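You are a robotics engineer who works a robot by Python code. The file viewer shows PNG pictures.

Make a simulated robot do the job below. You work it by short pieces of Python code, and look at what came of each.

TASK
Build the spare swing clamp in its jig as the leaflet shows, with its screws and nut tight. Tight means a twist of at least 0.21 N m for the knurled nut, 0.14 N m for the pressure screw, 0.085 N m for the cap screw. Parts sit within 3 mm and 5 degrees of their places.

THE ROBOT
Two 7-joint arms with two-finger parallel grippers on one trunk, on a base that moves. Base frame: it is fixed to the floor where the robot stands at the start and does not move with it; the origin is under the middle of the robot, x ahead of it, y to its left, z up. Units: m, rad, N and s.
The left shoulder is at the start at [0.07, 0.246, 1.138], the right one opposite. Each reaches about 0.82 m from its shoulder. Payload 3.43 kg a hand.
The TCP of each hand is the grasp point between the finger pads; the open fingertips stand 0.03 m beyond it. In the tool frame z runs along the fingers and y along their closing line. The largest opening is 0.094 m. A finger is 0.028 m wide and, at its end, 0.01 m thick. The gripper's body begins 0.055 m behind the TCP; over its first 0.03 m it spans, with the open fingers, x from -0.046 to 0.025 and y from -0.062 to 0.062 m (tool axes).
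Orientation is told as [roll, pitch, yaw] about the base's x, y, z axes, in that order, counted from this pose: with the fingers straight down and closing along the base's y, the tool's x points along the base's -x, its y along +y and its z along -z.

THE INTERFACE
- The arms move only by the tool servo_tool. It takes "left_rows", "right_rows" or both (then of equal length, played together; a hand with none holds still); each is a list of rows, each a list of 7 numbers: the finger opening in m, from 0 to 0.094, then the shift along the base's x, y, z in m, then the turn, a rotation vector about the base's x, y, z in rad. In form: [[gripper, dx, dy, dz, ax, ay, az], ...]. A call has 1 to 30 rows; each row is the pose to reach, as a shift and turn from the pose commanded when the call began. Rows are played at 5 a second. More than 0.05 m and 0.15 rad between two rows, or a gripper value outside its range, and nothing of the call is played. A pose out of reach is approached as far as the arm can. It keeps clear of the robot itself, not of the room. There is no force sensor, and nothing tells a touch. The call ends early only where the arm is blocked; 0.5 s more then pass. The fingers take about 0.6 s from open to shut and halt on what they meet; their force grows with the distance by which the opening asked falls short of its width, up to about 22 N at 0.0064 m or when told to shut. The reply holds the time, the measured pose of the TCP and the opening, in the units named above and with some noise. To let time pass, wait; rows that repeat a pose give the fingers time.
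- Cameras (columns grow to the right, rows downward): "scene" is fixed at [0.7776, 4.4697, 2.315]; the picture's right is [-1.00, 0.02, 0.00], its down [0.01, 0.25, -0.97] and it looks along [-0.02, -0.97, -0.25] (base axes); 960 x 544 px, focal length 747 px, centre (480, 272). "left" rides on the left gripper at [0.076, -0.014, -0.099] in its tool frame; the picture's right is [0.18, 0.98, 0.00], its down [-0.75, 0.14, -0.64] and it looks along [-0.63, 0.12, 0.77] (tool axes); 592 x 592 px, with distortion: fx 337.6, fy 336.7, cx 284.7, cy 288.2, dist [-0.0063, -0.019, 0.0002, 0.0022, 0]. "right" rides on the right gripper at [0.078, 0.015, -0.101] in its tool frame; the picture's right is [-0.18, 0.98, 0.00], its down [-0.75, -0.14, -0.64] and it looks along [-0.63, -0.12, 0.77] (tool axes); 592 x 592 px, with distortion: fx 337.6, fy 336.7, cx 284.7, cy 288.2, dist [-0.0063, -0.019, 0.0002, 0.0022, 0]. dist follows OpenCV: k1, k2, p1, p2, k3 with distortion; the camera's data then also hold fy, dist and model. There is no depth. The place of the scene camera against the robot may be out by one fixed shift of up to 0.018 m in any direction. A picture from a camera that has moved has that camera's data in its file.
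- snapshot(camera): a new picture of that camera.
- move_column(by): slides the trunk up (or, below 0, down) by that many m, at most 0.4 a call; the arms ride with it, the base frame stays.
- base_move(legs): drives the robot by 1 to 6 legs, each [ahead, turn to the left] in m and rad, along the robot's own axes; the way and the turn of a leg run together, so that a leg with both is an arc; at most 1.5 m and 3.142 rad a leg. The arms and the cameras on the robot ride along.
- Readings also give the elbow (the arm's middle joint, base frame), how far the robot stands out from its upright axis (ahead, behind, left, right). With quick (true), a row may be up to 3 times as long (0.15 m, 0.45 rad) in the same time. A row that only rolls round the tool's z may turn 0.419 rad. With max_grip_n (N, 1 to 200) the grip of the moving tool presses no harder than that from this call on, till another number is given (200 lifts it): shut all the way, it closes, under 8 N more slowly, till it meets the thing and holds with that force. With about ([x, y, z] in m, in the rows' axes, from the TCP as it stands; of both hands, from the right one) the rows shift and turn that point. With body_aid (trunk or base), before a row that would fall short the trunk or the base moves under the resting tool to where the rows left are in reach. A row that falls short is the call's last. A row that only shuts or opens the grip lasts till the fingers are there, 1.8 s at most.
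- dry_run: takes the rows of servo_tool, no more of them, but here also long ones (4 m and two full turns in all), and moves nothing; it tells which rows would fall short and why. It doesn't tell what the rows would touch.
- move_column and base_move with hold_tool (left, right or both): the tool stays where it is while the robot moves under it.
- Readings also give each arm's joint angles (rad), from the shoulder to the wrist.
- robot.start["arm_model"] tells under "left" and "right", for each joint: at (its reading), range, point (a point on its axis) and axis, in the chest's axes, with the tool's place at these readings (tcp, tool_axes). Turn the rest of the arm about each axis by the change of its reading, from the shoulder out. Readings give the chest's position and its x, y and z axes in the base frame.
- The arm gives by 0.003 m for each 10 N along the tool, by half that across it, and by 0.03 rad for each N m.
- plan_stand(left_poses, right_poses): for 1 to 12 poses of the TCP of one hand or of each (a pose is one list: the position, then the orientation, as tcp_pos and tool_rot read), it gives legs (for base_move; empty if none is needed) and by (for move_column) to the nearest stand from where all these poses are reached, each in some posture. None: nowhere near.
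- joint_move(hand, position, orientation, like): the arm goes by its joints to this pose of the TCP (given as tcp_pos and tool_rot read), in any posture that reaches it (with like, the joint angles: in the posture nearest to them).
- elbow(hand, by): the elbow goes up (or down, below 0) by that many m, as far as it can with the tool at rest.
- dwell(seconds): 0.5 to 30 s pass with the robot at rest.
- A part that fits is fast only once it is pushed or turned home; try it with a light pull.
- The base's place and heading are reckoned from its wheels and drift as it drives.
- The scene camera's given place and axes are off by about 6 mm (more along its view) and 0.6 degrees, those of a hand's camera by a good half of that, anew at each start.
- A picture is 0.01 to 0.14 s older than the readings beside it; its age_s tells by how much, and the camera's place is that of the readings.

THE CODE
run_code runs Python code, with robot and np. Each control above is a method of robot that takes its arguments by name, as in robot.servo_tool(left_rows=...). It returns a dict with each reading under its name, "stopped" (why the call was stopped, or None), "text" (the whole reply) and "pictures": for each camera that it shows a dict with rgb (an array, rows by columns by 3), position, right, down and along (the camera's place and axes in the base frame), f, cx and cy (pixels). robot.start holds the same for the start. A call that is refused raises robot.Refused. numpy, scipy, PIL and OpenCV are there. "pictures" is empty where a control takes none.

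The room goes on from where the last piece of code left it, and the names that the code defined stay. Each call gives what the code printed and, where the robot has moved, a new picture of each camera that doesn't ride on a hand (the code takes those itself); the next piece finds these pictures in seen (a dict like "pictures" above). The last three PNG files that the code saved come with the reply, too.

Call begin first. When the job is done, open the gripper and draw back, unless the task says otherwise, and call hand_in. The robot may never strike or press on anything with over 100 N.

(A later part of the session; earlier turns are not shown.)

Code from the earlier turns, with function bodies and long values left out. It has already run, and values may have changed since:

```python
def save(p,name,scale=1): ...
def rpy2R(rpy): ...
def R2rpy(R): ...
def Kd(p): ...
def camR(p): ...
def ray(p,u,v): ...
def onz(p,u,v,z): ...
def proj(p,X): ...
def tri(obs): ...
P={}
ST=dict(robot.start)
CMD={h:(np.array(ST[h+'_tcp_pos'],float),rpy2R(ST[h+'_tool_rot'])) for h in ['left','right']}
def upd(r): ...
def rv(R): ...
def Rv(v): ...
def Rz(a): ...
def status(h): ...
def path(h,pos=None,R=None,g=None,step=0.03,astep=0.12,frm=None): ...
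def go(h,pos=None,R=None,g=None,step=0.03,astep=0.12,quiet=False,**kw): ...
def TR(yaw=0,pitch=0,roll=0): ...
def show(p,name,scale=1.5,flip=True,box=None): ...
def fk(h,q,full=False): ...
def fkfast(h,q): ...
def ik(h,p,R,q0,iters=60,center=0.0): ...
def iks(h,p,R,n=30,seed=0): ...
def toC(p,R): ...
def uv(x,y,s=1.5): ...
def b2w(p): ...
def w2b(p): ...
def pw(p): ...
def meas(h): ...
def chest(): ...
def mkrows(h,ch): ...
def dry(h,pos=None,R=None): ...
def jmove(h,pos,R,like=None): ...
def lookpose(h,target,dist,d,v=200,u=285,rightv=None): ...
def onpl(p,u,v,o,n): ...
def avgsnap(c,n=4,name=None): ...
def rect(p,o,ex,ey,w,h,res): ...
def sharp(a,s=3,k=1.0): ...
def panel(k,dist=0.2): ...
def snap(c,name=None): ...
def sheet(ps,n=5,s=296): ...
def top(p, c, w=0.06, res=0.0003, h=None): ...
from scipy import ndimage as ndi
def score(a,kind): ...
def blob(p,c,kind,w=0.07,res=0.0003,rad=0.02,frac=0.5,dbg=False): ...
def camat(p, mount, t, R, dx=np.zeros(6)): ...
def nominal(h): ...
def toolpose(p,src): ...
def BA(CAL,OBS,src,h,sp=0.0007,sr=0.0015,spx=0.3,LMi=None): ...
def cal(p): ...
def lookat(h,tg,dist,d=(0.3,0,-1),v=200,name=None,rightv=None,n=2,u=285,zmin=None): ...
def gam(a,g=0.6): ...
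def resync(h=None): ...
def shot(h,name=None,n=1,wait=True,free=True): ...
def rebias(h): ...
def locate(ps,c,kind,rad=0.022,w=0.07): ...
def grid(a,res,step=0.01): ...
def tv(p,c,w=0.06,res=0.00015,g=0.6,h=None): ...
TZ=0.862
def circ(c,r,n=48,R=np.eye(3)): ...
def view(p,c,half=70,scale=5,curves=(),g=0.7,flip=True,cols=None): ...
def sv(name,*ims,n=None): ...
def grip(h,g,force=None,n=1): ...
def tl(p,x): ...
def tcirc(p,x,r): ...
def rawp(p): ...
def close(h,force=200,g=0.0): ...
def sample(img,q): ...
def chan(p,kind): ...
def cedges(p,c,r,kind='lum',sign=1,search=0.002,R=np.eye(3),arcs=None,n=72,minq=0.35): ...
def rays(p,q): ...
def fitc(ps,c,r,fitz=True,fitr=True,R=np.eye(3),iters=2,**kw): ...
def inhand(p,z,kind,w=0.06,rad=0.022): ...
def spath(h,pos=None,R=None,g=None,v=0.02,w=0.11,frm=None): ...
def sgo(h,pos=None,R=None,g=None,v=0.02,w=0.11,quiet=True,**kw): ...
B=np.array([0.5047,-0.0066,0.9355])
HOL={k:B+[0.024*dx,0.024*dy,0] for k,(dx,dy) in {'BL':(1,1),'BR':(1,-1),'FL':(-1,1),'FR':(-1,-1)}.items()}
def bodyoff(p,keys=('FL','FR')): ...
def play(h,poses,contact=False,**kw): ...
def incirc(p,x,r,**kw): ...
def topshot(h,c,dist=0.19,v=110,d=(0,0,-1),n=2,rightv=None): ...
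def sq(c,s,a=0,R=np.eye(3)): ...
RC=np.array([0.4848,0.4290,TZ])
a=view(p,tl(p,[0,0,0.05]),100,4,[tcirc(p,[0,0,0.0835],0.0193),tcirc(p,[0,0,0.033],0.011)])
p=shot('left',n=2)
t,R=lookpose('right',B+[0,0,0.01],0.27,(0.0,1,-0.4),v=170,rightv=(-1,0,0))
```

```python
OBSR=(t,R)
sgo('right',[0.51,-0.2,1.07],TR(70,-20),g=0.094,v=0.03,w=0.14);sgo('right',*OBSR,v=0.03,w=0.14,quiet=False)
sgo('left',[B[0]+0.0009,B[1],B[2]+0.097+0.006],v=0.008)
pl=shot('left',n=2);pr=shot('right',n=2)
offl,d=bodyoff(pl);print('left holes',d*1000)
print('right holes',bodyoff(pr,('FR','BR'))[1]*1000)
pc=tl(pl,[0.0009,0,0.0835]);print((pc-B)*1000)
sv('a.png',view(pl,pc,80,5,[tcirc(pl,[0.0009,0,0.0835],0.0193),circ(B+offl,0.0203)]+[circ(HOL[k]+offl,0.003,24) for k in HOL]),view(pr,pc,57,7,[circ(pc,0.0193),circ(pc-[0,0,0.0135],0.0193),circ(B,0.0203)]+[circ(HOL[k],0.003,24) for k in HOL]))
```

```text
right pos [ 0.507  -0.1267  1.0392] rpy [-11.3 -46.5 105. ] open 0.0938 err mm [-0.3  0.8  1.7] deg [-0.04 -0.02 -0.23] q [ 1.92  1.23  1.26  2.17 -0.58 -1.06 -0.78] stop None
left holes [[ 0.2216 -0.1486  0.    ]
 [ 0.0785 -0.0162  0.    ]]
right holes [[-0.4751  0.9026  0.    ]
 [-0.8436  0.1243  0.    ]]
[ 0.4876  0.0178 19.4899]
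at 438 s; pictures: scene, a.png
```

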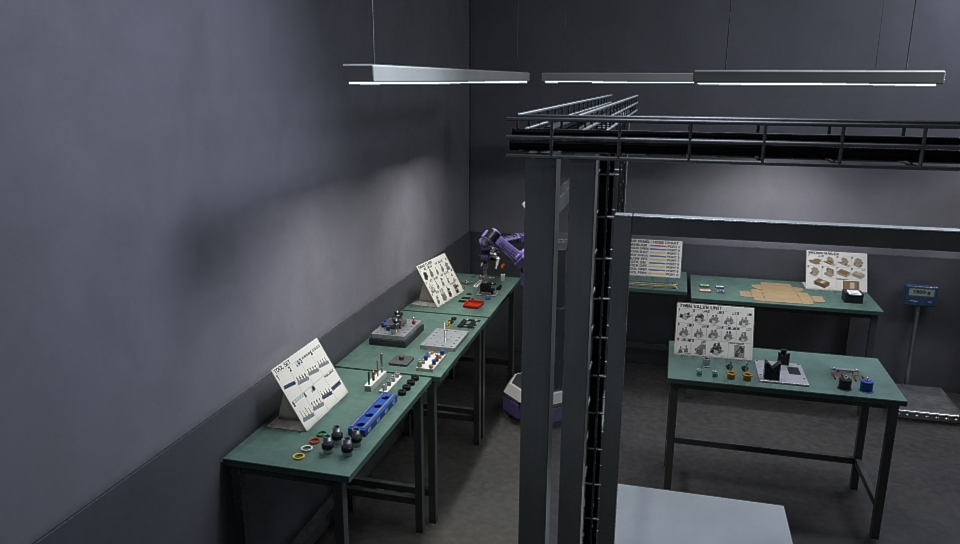

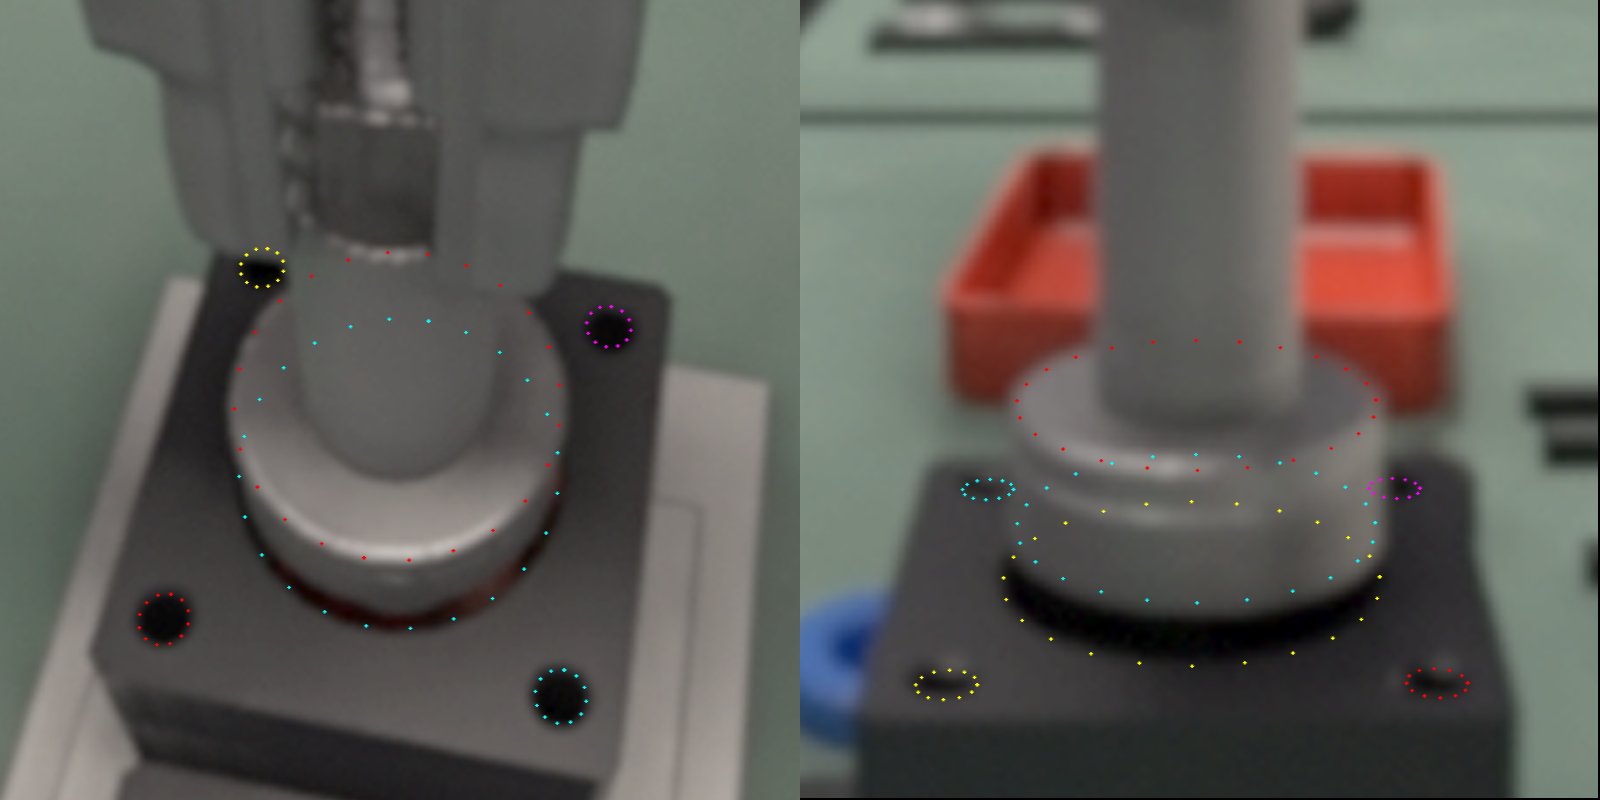

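```python
def edge1(p,c,ex,along,search=0.002,half=0.002,sign=0,kind='rgb'):
    """offset along ex of the strongest edge near c, averaged over +-half along 'along'"""
    s=np.linspace(-search*1.5,search*1.5,61);l=np.linspace(-half,half,15)
    X=np.array(c)+s[None,:,None]*np.array(ex)+l[:,None,None]*np.array(along)
    q=proj(p,X.reshape(-1,3)).reshape(15,61,2)
    if kind=='rgb':
        a=sample(p['rgb'].astype(np.float32),q).mean(0);g=np.linalg.norm(ndi.gaussian_filter1d(a,2.5,axis=0,order=1),axis=1)
    else:
        a=sample(chan(p,kind),q).mean(0);g=ndi.gaussian_filter1d(a,2.5,order=1);g=g*sign if sign else np.abs(g)
    j=10+int(np.argmax(g[10:51]));w=np.clip(g-0.6*g[j],0,None);lab,_=ndi.label(w>0);w=w*(lab==lab[j])
    return float((w*s).sum()/w.sum())
def mid2(p,c,r,ex=(1,0,0),along=(0,0,1),**kw):
    ex=np.array(ex,float);a=edge1(p,np.array(c)-ex*r,-ex,along,**kw);b=edge1(p,np.array(c)+ex*r,ex,along,**kw)
    return (b-a)/2,2*r+a+b
def bodyx(p): return mid2(p,B+[0,-0.030,-0.005],0.032,half=0.003)
def rodchk():
    pl=shot('left',n=2,free=False);pr=shot('right',n=2,wait=False,free=False)
    bx=bodyx(pr);z0=pl['tool'][0][2]-0.0985
    xs=[mid2(pr,[B[0],B[1],z0+dz],0.011,search=0.003,half=0.003) for dz in (0.025,0.055)]
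    offl,d=bodyoff(pl,('FL','FR','BR'));pc=tl(pl,[0.0005,0,0.0835]);my=mid2(pl,pc,0.0198,ex=(0,1,0),along=(1,0,0),half=0.002)
    ey=pc[1]+my[0]-(B+offl)[1];ex=[x[0]-bx[0] for x in xs]
    print('body',np.array(bx)*1000,'shaft',np.array(xs).ravel()*1000,'ex',np.array(ex)*1000,'ey',round(ey*1000,2),'dia',round(my[1]*1000,1),'z',round((z0-B[2])*1000,1),'cmd z',round((CMD['left'][0][2]-0.0985-B[2])*1000,1))
    return np.array([ex[0]+(ex[0]-ex[1])*0.8,ey]),pl,pr
e,pl,pr=rodchk()
for it in range(3):
    if np.abs(e).max()<0.00025:break
    go('left',CMD['left'][0]-np.r_[e*0.7,0],quiet=True);e,pl,pr=rodchk()
```

```text
body [-0.5435 63.2172] shaft [ 0.7163 22.1117  0.962  21.9664] ex [1.2598 1.5055] ey 0.13 dia 39.7 z 4.4 cmd z 4.5
body [-0.5583 63.2605] shaft [ 0.7383 22.1293  0.9496 21.9834] ex [1.2966 1.5079] ey 0.18 dia 39.7 z 4.4 cmd z 4.5
body [-0.5295 63.2486] shaft [-0.9679 22.2909 -0.5763 22.0601] ex [-0.4383 -0.0467] ey -0.49 dia 39.7 z 4.8 cmd z 4.5
body [-0.4596 63.3186] shaft [-0.5736 21.827  -0.2429 22.0106] ex [-0.1139  0.2167] ey 0.15 dia 39.7 z 5.1 cmd z 4.5
at 441 s; pictures: scene
```

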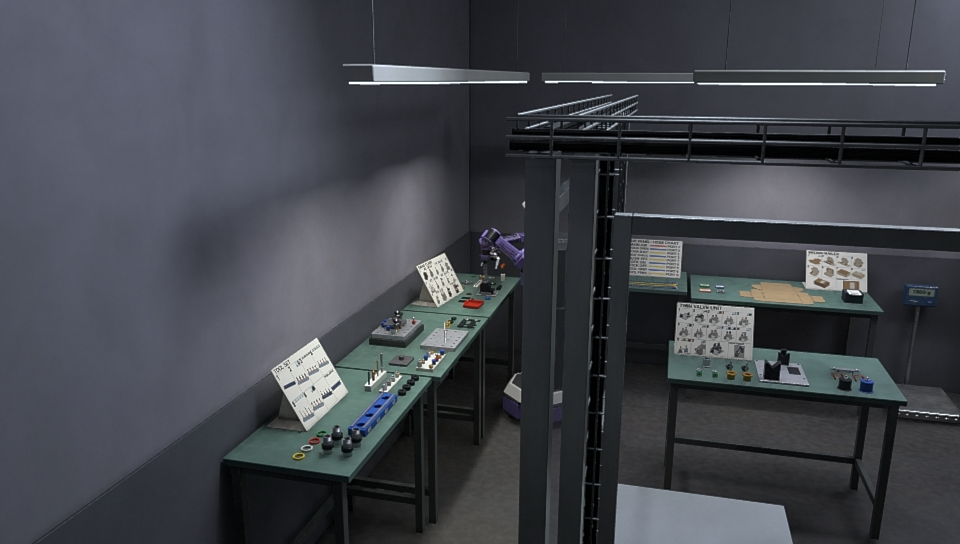

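```python
def down(h,dz,v=0.002):
    r=play(h,path(h,CMD[h][0]-[0,0,dz],step=v),contact=True);return r
for dz in [0.004,0.003,0.004]:
    down('left',dz);e,pl,pr=rodchk()
sv('a.png',view(pl,B,80,5,[circ(B,0.0203)]),view(pr,B+[0,0,0.01],57,7,[circ(B,0.0203)]))
```

```text
body [-0.5481 63.285 ] shaft [-0.5444 23.0545 -0.8864 20.8412] ex [ 0.0037 -0.3383] ey -0.01 dia 39.7 z 0.7 cmd z 0.5
body [-0.4784 63.189 ] shaft [-0.74   22.9801 -1.3916 20.0499] ex [-0.2616 -0.9132] ey 0.04 dia 39.7 z -2.7 cmd z -2.5
body [-0.1509 63.4682] shaft [ 0.2197 23.112  -0.5232 19.6235] ex [ 0.3706 -0.3724] ey 0.26 dia 39.7 z -7.0 cmd z -6.5
at 446 s; pictures: scene, a.png
```

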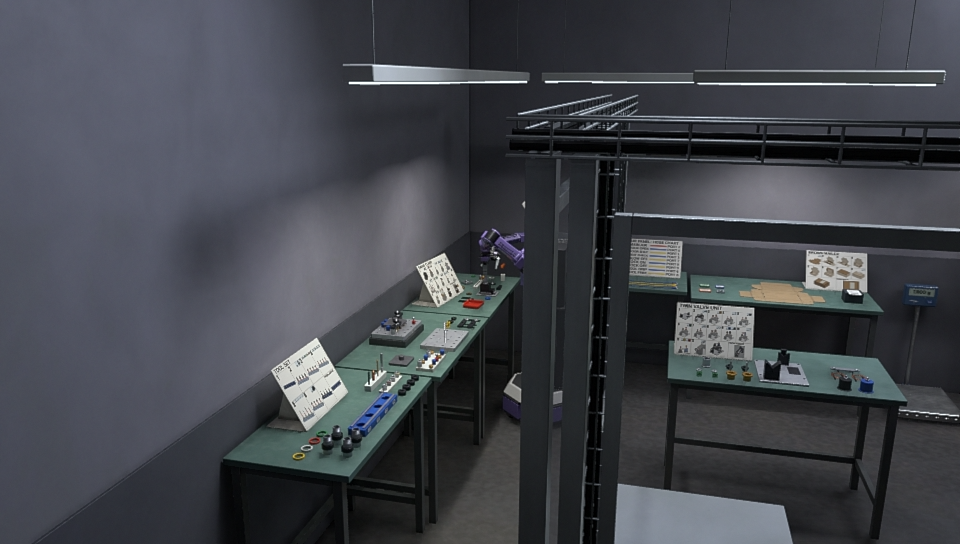

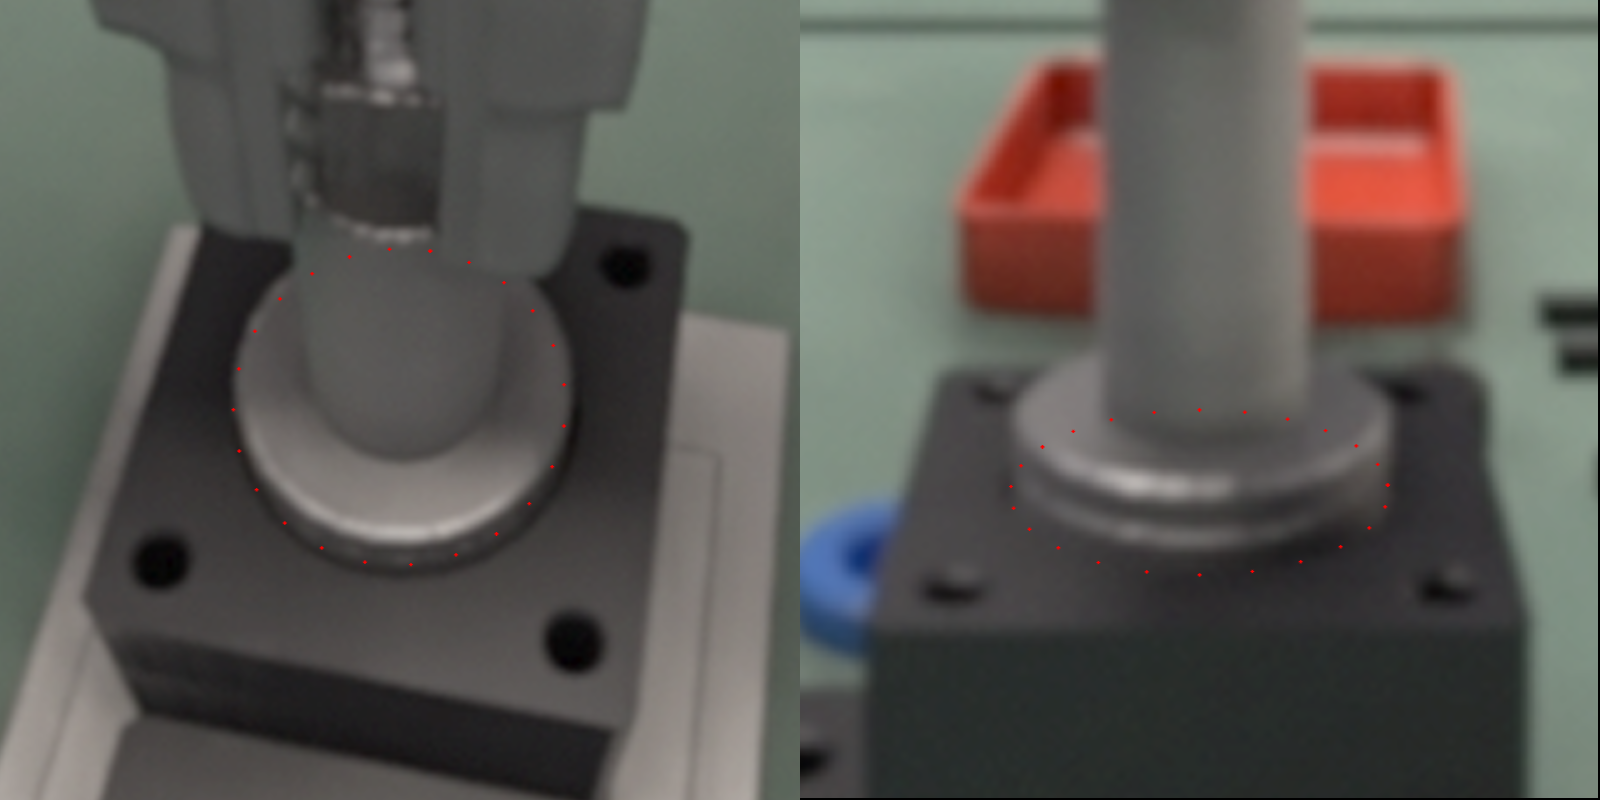

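```python
def zrep(h,off=0.0,ref=None):
    p=shot(h,free=False);ref=B[2] if ref is None else ref
    print('z meas',round((p['tool'][0][2]-off-ref)*1000,1),'cmd',round((CMD[h][0][2]-off-ref)*1000,1),'dxy',((p['tool'][0]-CMD[h][0])[:2]*1000).round(1),'open',ST[h+'_opening']);return p
for dz in [0.006,0.004,0.003,0.002,0.002]:
    down('left',dz);pl=zrep('left',0.0985)
    if pl['tool'][0][2]-CMD['left'][0][2]>0.002:break
pr=shot('right',n=2,wait=False,free=False)
sv('a.png',view(pl,B,80,5,[circ(B,0.0203),tcirc(pl,[0.0005,0,0.0835],0.0198)]),view(pr,B+[0,0,0.01],57,7,[circ(B,0.0203)]))
```

```text
z meas -12.0 cmd -12.5 dxy [ 1.7 -0.6] open 0.0116
z meas -15.7 cmd -16.5 dxy [ 0.5 -1.1] open 0.0116
z meas -19.8 cmd -19.5 dxy [ 0.4 -0.8] open 0.0116
z meas -20.6 cmd -21.5 dxy [1.4 0.2] open 0.0116
z meas -22.3 cmd -23.5 dxy [ 2.1 -0.8] open 0.0116
at 452 s; pictures: scene, a.png
```

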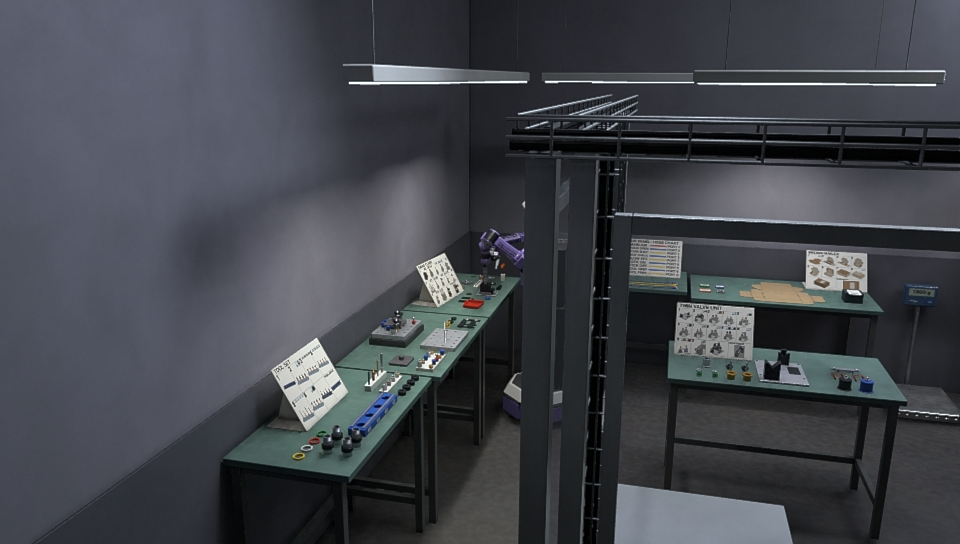

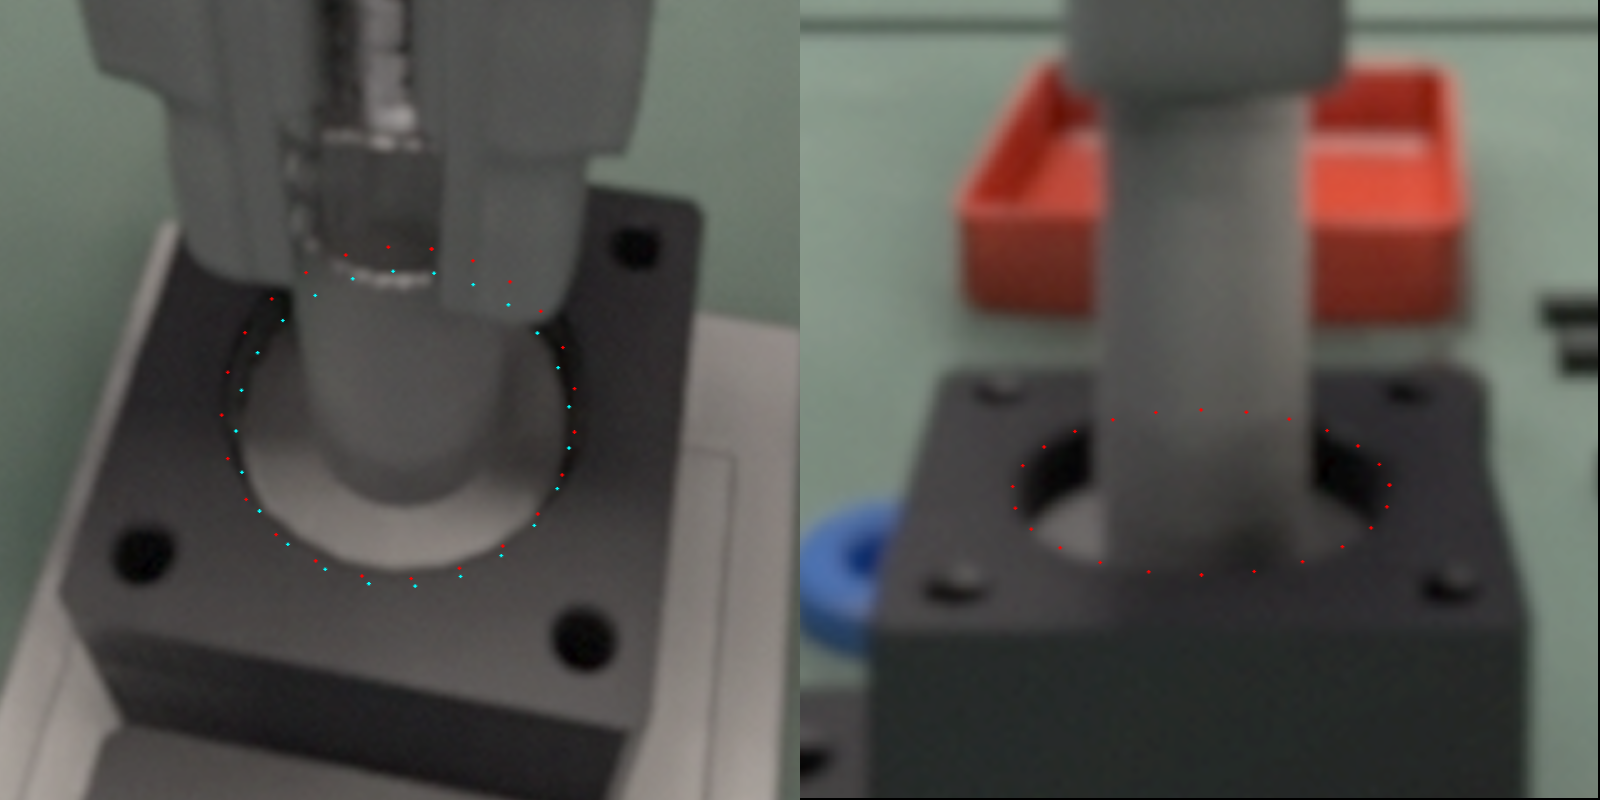

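```python
grip('left',0.035);upd(robot.dwell(seconds=0.5))
pl=shot('left',free=False)
sgo('left',CMD['left'][0]+[0,0,0.06],v=0.012);pl2=shot('left',n=2)
sgo('left',[0.5,0.14,1.08],v=0.025)
pr=shot('right',n=3);P['rod_side']=pr
def side(p,c,w=0.09,h=0.14,res=0.00015,ex=(1,0,0),g=0.8): return grid(gam(rect(p,c,ex,[0,0,-1],w,h,res),g),res)
sv('a.png',side(pr,[B[0],B[1],0.98]),view(pl2,B+[0,0,0.03],90,5,[circ(B,0.0203)]))
```

```text
at 459 s; pictures: scene, a.png
```

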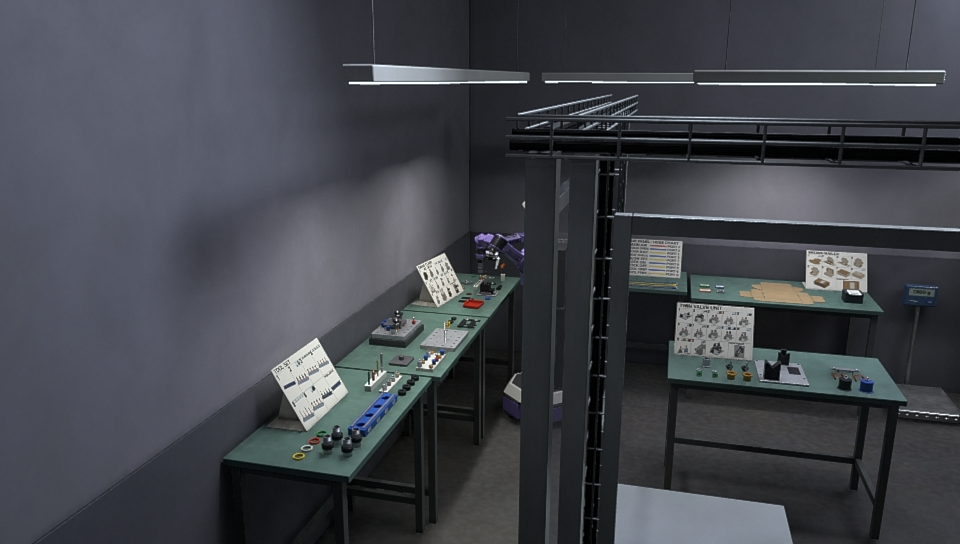

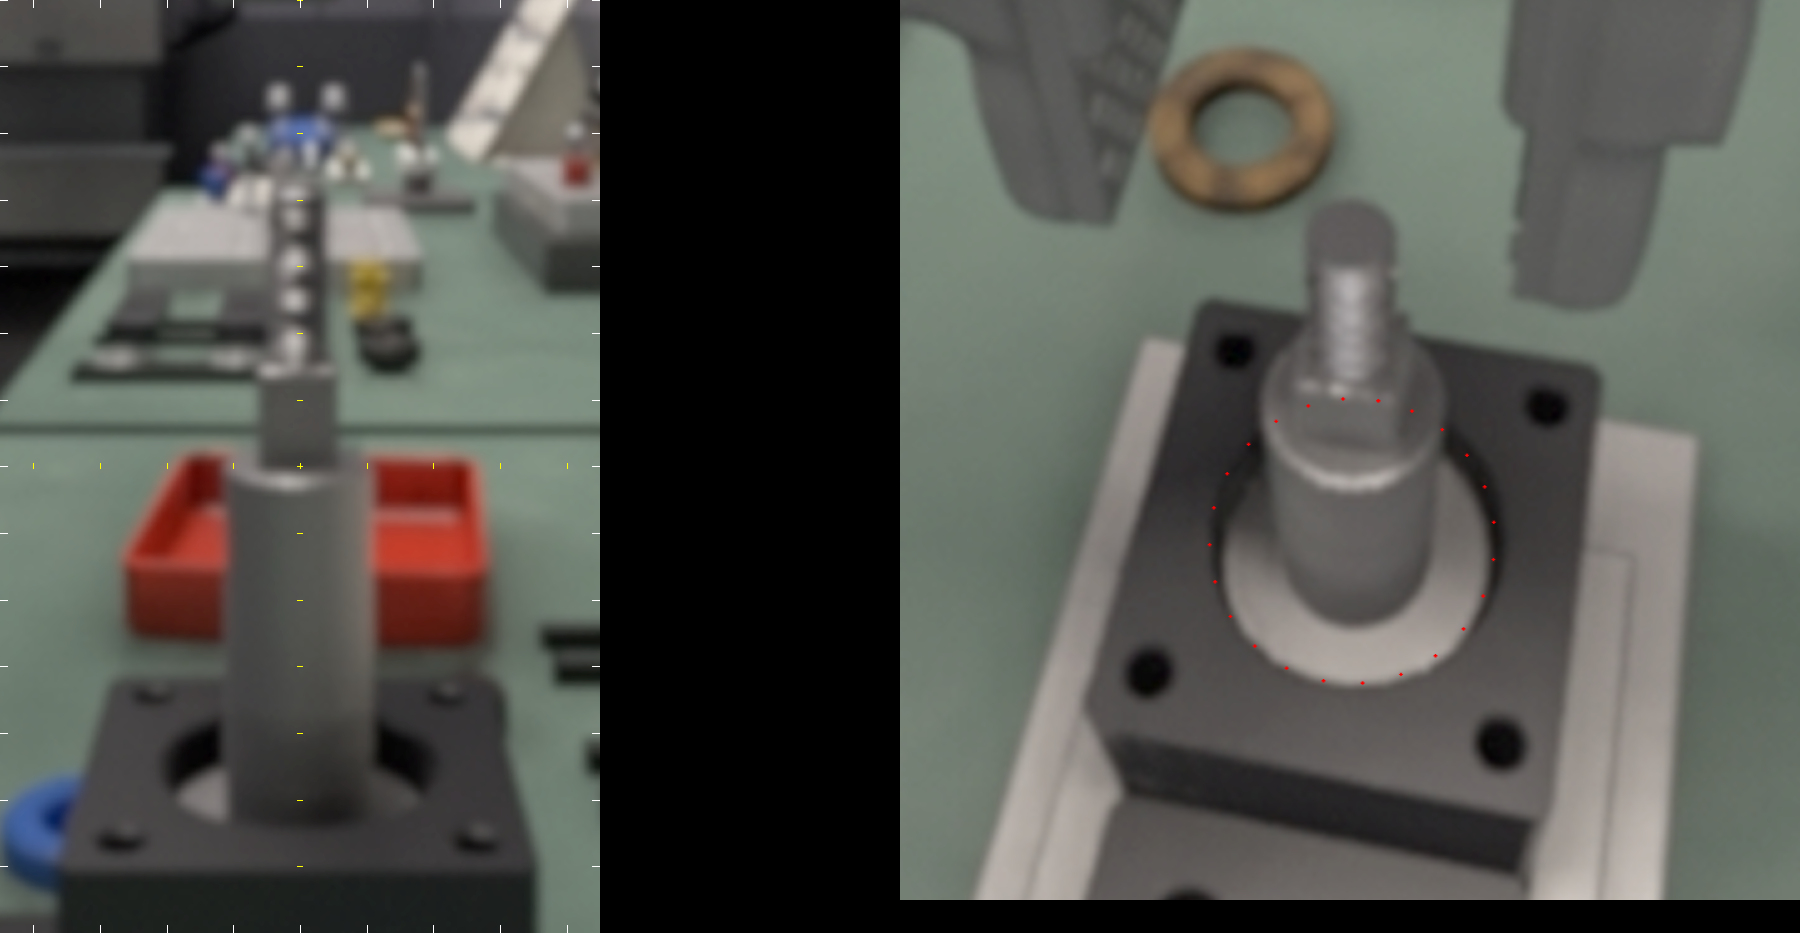

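```python
sgo('right',[0.54,-0.25,1.08],TR(60,-10),v=0.03,w=0.14)
sgo('right',[0.6,-0.38,1.06],TR(0),v=0.03,w=0.14)
t,R=lookpose('left',B+[0,0,0.035],0.28,(0.0,-1,-0.35),v=170,rightv=(1,0,0));print(t,np.degrees(R2rpy(R)),dry('left',t,R))
OBSL_=(t,R)
sgo('left',[0.5,0.19,1.08],TR(-70,-20),g=0.094,v=0.03,w=0.14);sgo('left',t,R,v=0.03,w=0.14,quiet=False)
pl=shot('left',n=2)
WH=np.array([0.561,-0.4327,TZ])
p1=topshot('right',WH+[0,0,0.003],0.2)
f=fitc(p1,WH+[0,0,0.003],0.0195,sign=-1,fitz=False,search=0.003);print(f,fitc(p1,WH+[0,0,0.003],0.0115,sign=1,fitz=False,search=0.003))
sv('a.png',side(pl,[B[0],B[1],0.98],ex=(-1,0,0)),view(p1,WH,70,6,[circ(f[0],f[1])]));show(p1,'b.png',1.2);status('right')
```

```text
[0.5075 0.1213 1.0611] [  12.5377  -48.9836 -106.2593] every row is in reach
left pos [0.508  0.1224 1.0614] rpy [  12.4  -48.7 -106.1] open 0.0934 err mm [0.5 1.  0.3] deg [0.3  0.02 0.04] q [ 1.94  1.27  1.28  2.18 -0.52 -1.08 -0.78] stop None
(array([ 0.561 , -0.4344,  0.865 ]), np.float64(0.019483167414039698), 0.042, 72) (array([ 0.5609, -0.4343,  0.865 ]), np.float64(0.01129814059022243), 0.052, 72)
right pos [ 0.6193 -0.4354  0.9495] rpy [ 2.1 11.9 10.7] open 0.0938 err mm [-0.2 -0.1  0.7] deg [-0.08 -0.07  0.01] q [ 2.03  0.96  0.85  1.31 -0.6  -1.85  0.6 ] stop None
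at 471 s; pictures: scene, a.png, b.png
```

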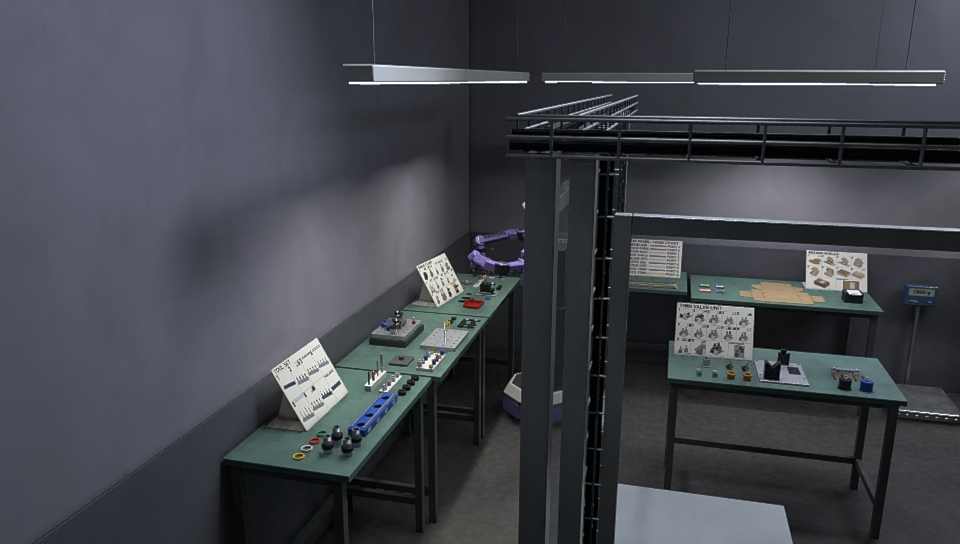

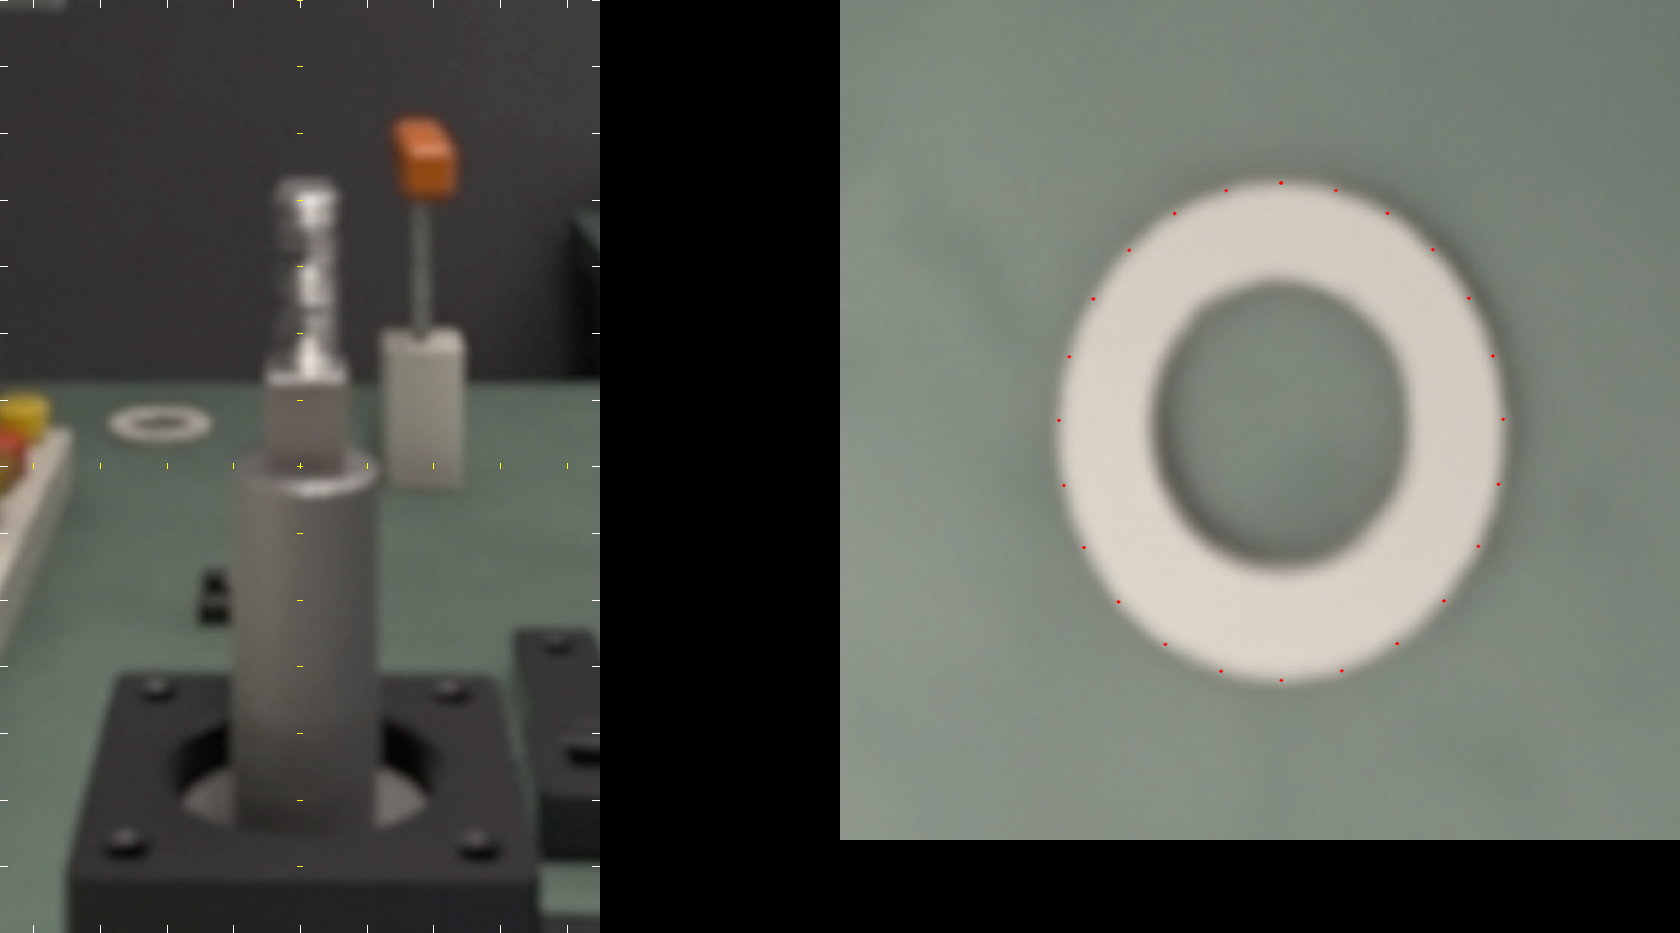

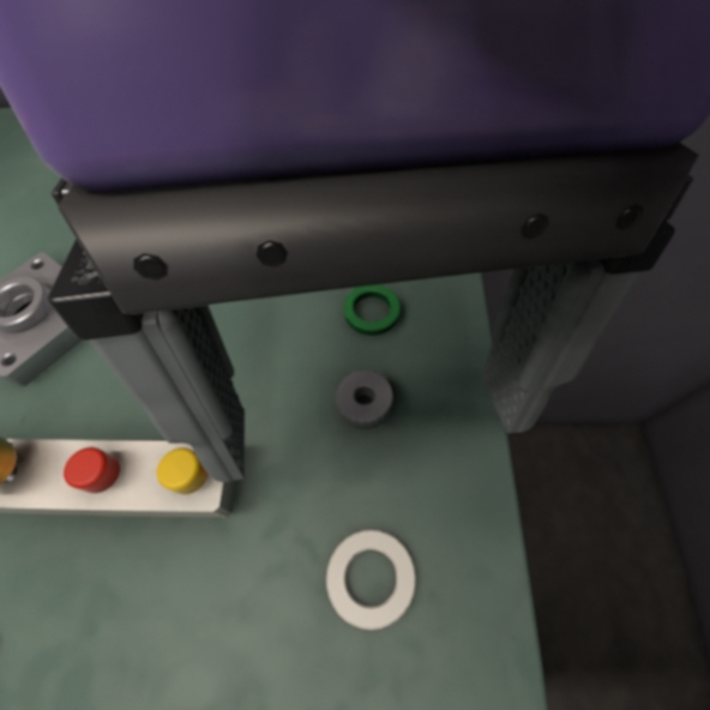

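```python
sgo('right',[0.6,-0.4,1.08],TR(0),v=0.03,w=0.14)
KY=np.array([0.45,-0.41,0.96])
k1=topshot('right',KY,0.26,v=120)
t,R=lookpose('right',KY-[0,0,0.03],0.27,(-0.7,-0.7,-0.55),v=170,rightv=(1,-1,0));print(t,np.degrees(R2rpy(R)),dry('right',t,R))
sv('a.png',view(k1,KY,110,4));status('right')
```

```text
[ 0.5248 -0.3316  1.0365] [  -8.8042  -39.4793 -121.4257] every row is in reach
right pos [ 0.5055 -0.4129  1.1032] rpy [ 2.2 13.3 10.8] open 0.0938 err mm [-0.2 -0.3  0.8] deg [-0.18  0.02  0.09] q [ 2.66  1.21  0.68  1.76 -0.2  -2.43  1.16] stop None
at 475 s; pictures: scene, a.png
```

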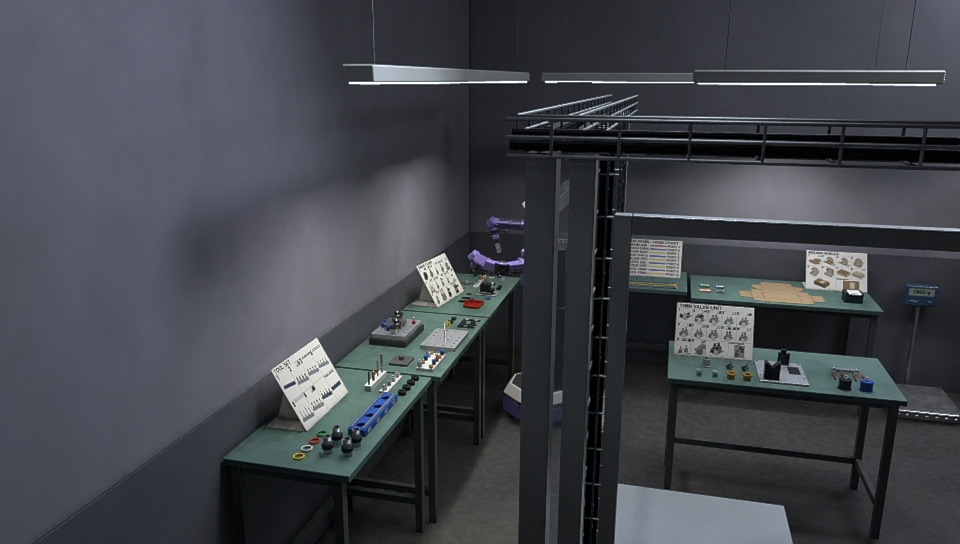

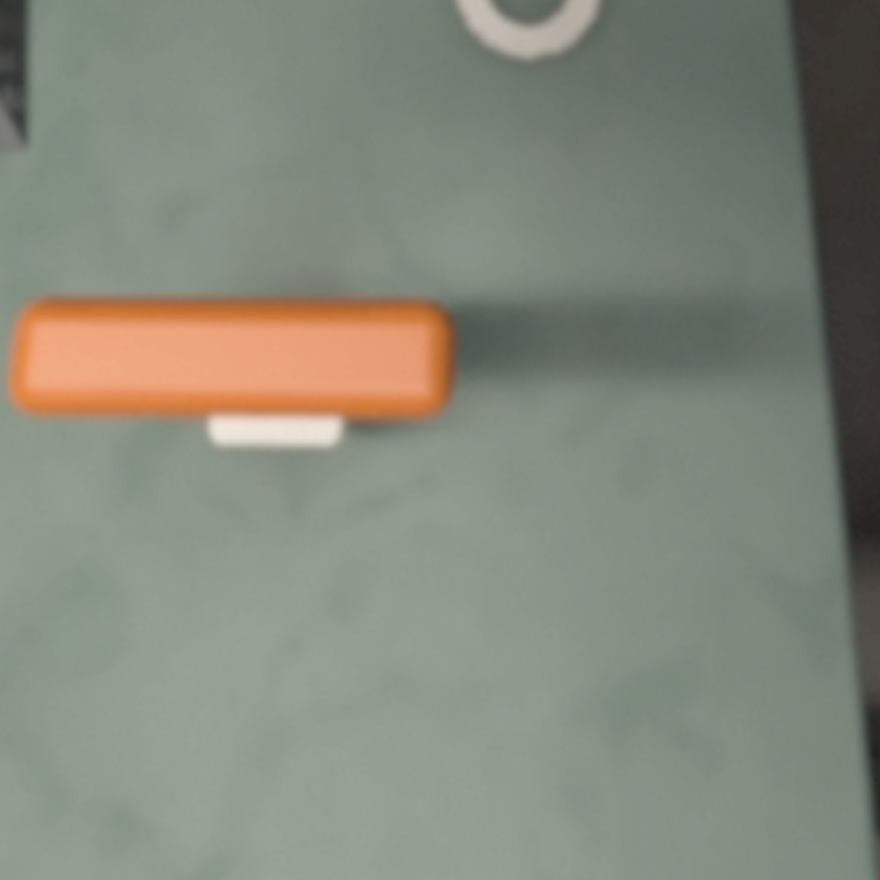

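```python
def unview(p,c,x,y,half,scale):
    u,v=proj(p,c)[0];x0=int(round(u))-half;y0=int(round(v))-half;N=2*half*scale
    return x0+(N-1-x)/scale,y0+(N-1-y)/scale
def unside(p,c,x,y,w=0.09,h=0.14,res=0.00015,ex=(1,0,0)):
    X=np.array(c)+((x+.5)*res-w/2)*np.array(ex)+np.array([0,0,-1])*((y+.5)*res-h/2);return proj(p,X)[0]
c=[B[0],B[1],0.98]
print('near end top',tri([(k1,*unview(k1,KY,22,356,110,4)),(pl,*unside(pl,c,429,152,ex=(-1,0,0)))]))
print('far end top',tri([(k1,*unview(k1,KY,440,356,110,4)),(pl,*unside(pl,c,418,122,ex=(-1,0,0)))]))
print('block',onz(k1,*unview(k1,KY,275,446,110,4),0.912))
sv('a.png',side(pl,[0.459,-0.372,0.94],ex=(-1,0,0),h=0.18,res=0.0002),tv(k1,[0.459,-0.372,0.995],0.1,0.00015))
```

```text
near end top (array([ 0.4612, -0.3426,  0.9816]), [[0.2, -1.1], [0.4, 0.0]])
far end top (array([ 0.4607, -0.4102,  0.9839]), [[0.1, -1.7], [0.5, 0.0]])
block [ 0.4483 -0.3769  0.912 ]
at 475 s; pictures: a.png
```

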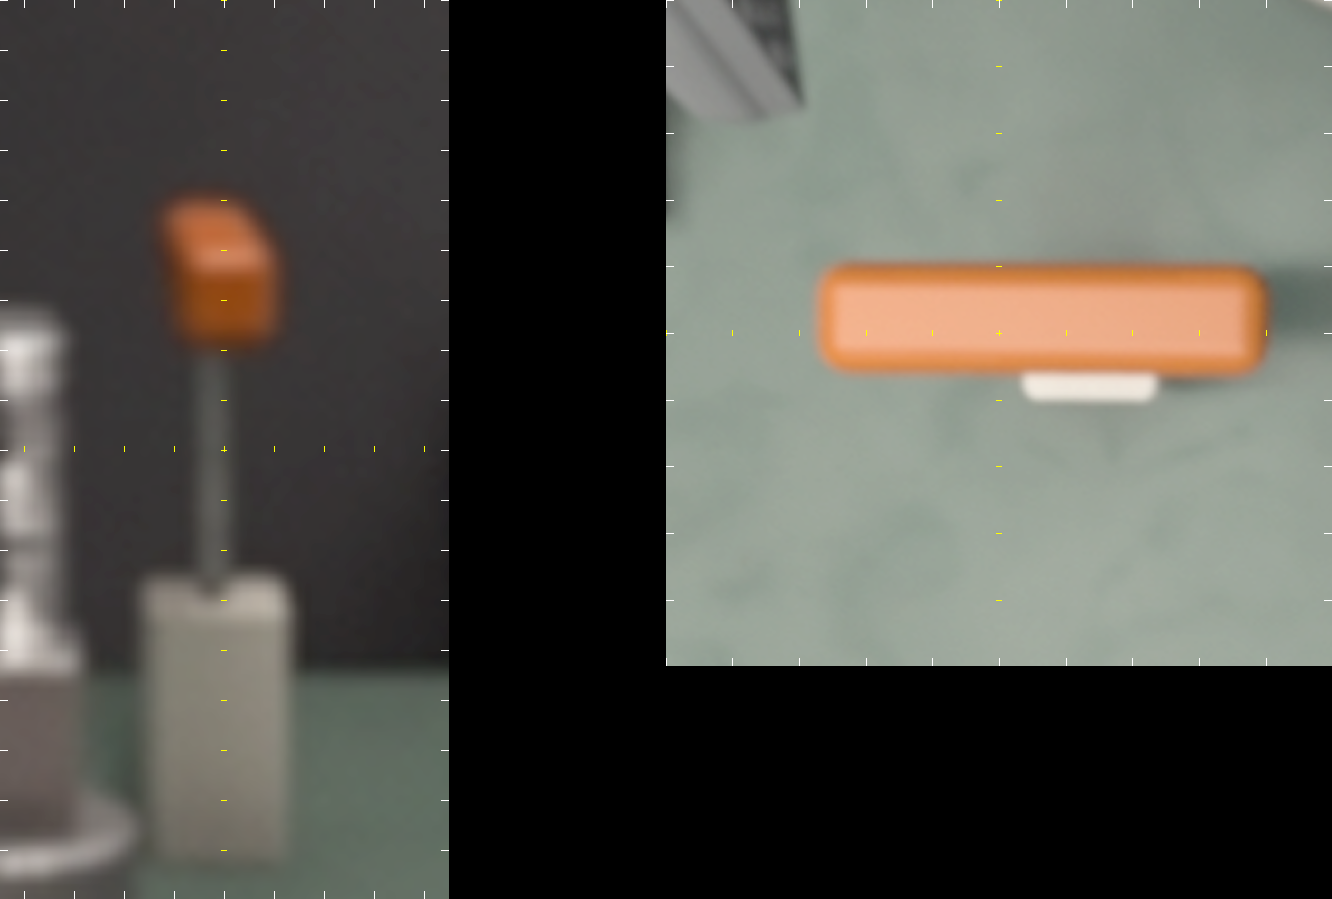

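```python
WH=np.array([0.561,-0.434,TZ])
sgo('right',WH+[0.01,0,0.2],TR(60),g=0.052,v=0.03,w=0.14);sgo('right',WH+[0,0,0.048],v=0.02)
p=shot('right');f=fitc(p,WH+[0,0,0.003],0.0195,sign=-1,fitz=False,arcs=[(-40,160)]);print(f,fitc([p,p1],WH+[0,0,0.003],0.0195,sign=-1,arcs=[(-40,160)]))
WH=np.r_[f[0][:2],TZ]
sgo('right',WH+[0,0,0.033],v=0.006);down('right',0.0037)
print(close('right'))
sgo('right',WH+[0,0,0.036],v=0.003);sgo('right',WH+[0,0,0.05],v=0.006)
p=shot('right',n=2);print(ST['right_opening'],inhand(p,0.0285,'white'))
print(incirc(p,[0,0,0.027],0.0195,sign=-1,arcs=[(130,230)],fitr=False),incirc(p,[0,0,0.027],0.0113,sign=1,arcs=[(-60,60)],fitr=False))
sv('a.png',view(p,tl(p,[0,0,0.03]),80,5,[tcirc(p,[0,0,0.027],0.0195),tcirc(p,[0,0,0.027],0.0113)]))
```

```text
(array([ 0.5608, -0.4349,  0.865 ]), np.float64(0.0194936288209242), 0.041, 41) (array([ 0.561 , -0.4345,  0.8643]), np.float64(0.019589098134228072), 0.085, 82)
0.0376
0.0376 None
(array([0.0011, 0.0007, 0.027 ]), 0.0195, 0.044, 21) (array([0.0013, 0.0008, 0.027 ]), 0.0113, 0.051, 19)
at 487 s; pictures: scene, a.png
```

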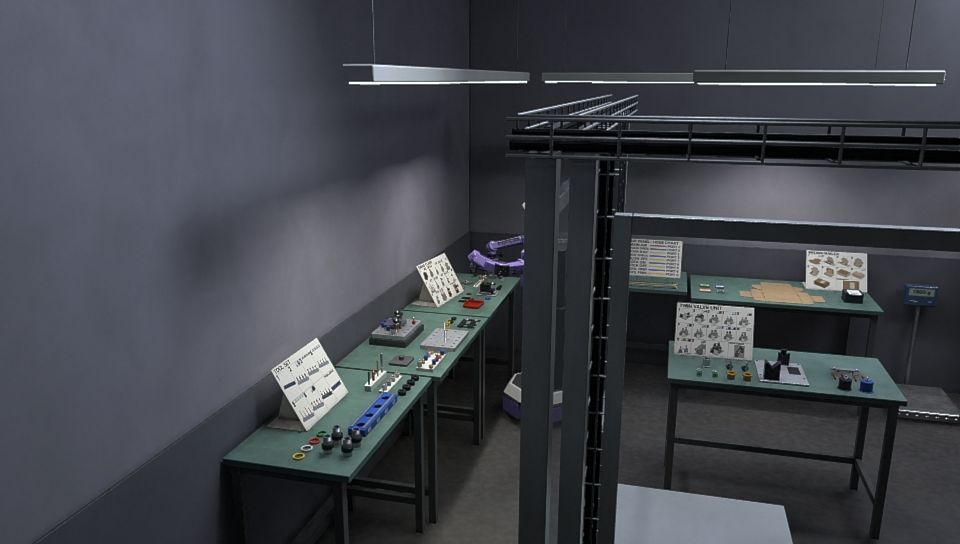

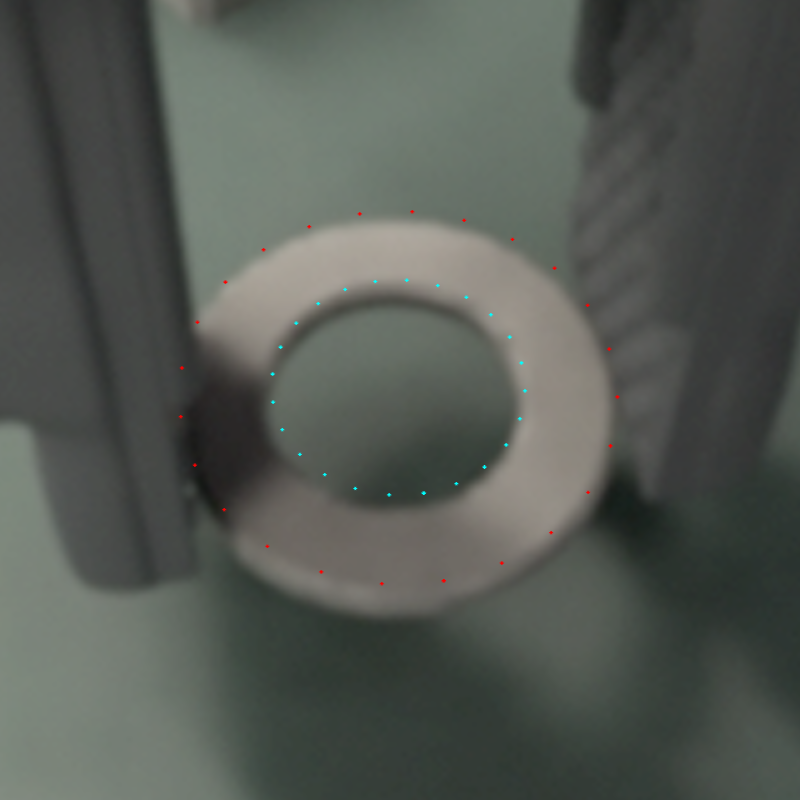

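```python
sgo('right',WH+[0.01,0,0.205],v=0.015);assert ST['right_opening']>0.03
sgo('right',[B[0]+0.0005,B[1]-0.0003,1.066],TR(0),v=0.02,w=0.08);assert ST['right_opening']>0.03
shot('right');rebias('right')
sgo('right',[B[0]+0.0005,B[1]-0.0003,1.058],v=0.004)
pr=shot('right',n=2);pl=shot('left',n=2,wait=False,free=False)
RT=np.array([B[0],B[1],1.023])
sv('a.png',view(pr,tl(pr,[0,0,0.04]),80,5,[tcirc(pr,[0.001,0.0005,0.027],0.0113),circ(RT,0.0048,24),circ([B[0],B[1],0.9805],0.011)]),side(pl,[B[0],B[1],1.01],h=0.12,ex=(-1,0,0)));status('right')
```

```text
rebias right [ 0.3  0.5  0.4  1.9 -0.1  0.8] 12 [0.3 0.5 0.5 1.6 1.8 1.6]
right pos [ 0.5049 -0.0071  1.058 ] rpy [ 0.1 -0.3  0.1] open 0.0376 err mm [-0.3 -0.2  0. ] deg [ 0.17 -0.28  0.18] q [ 2.42  0.24  1.03  1.82 -0.38 -1.43  1.59] stop None
at 499 s; pictures: scene, a.png
```

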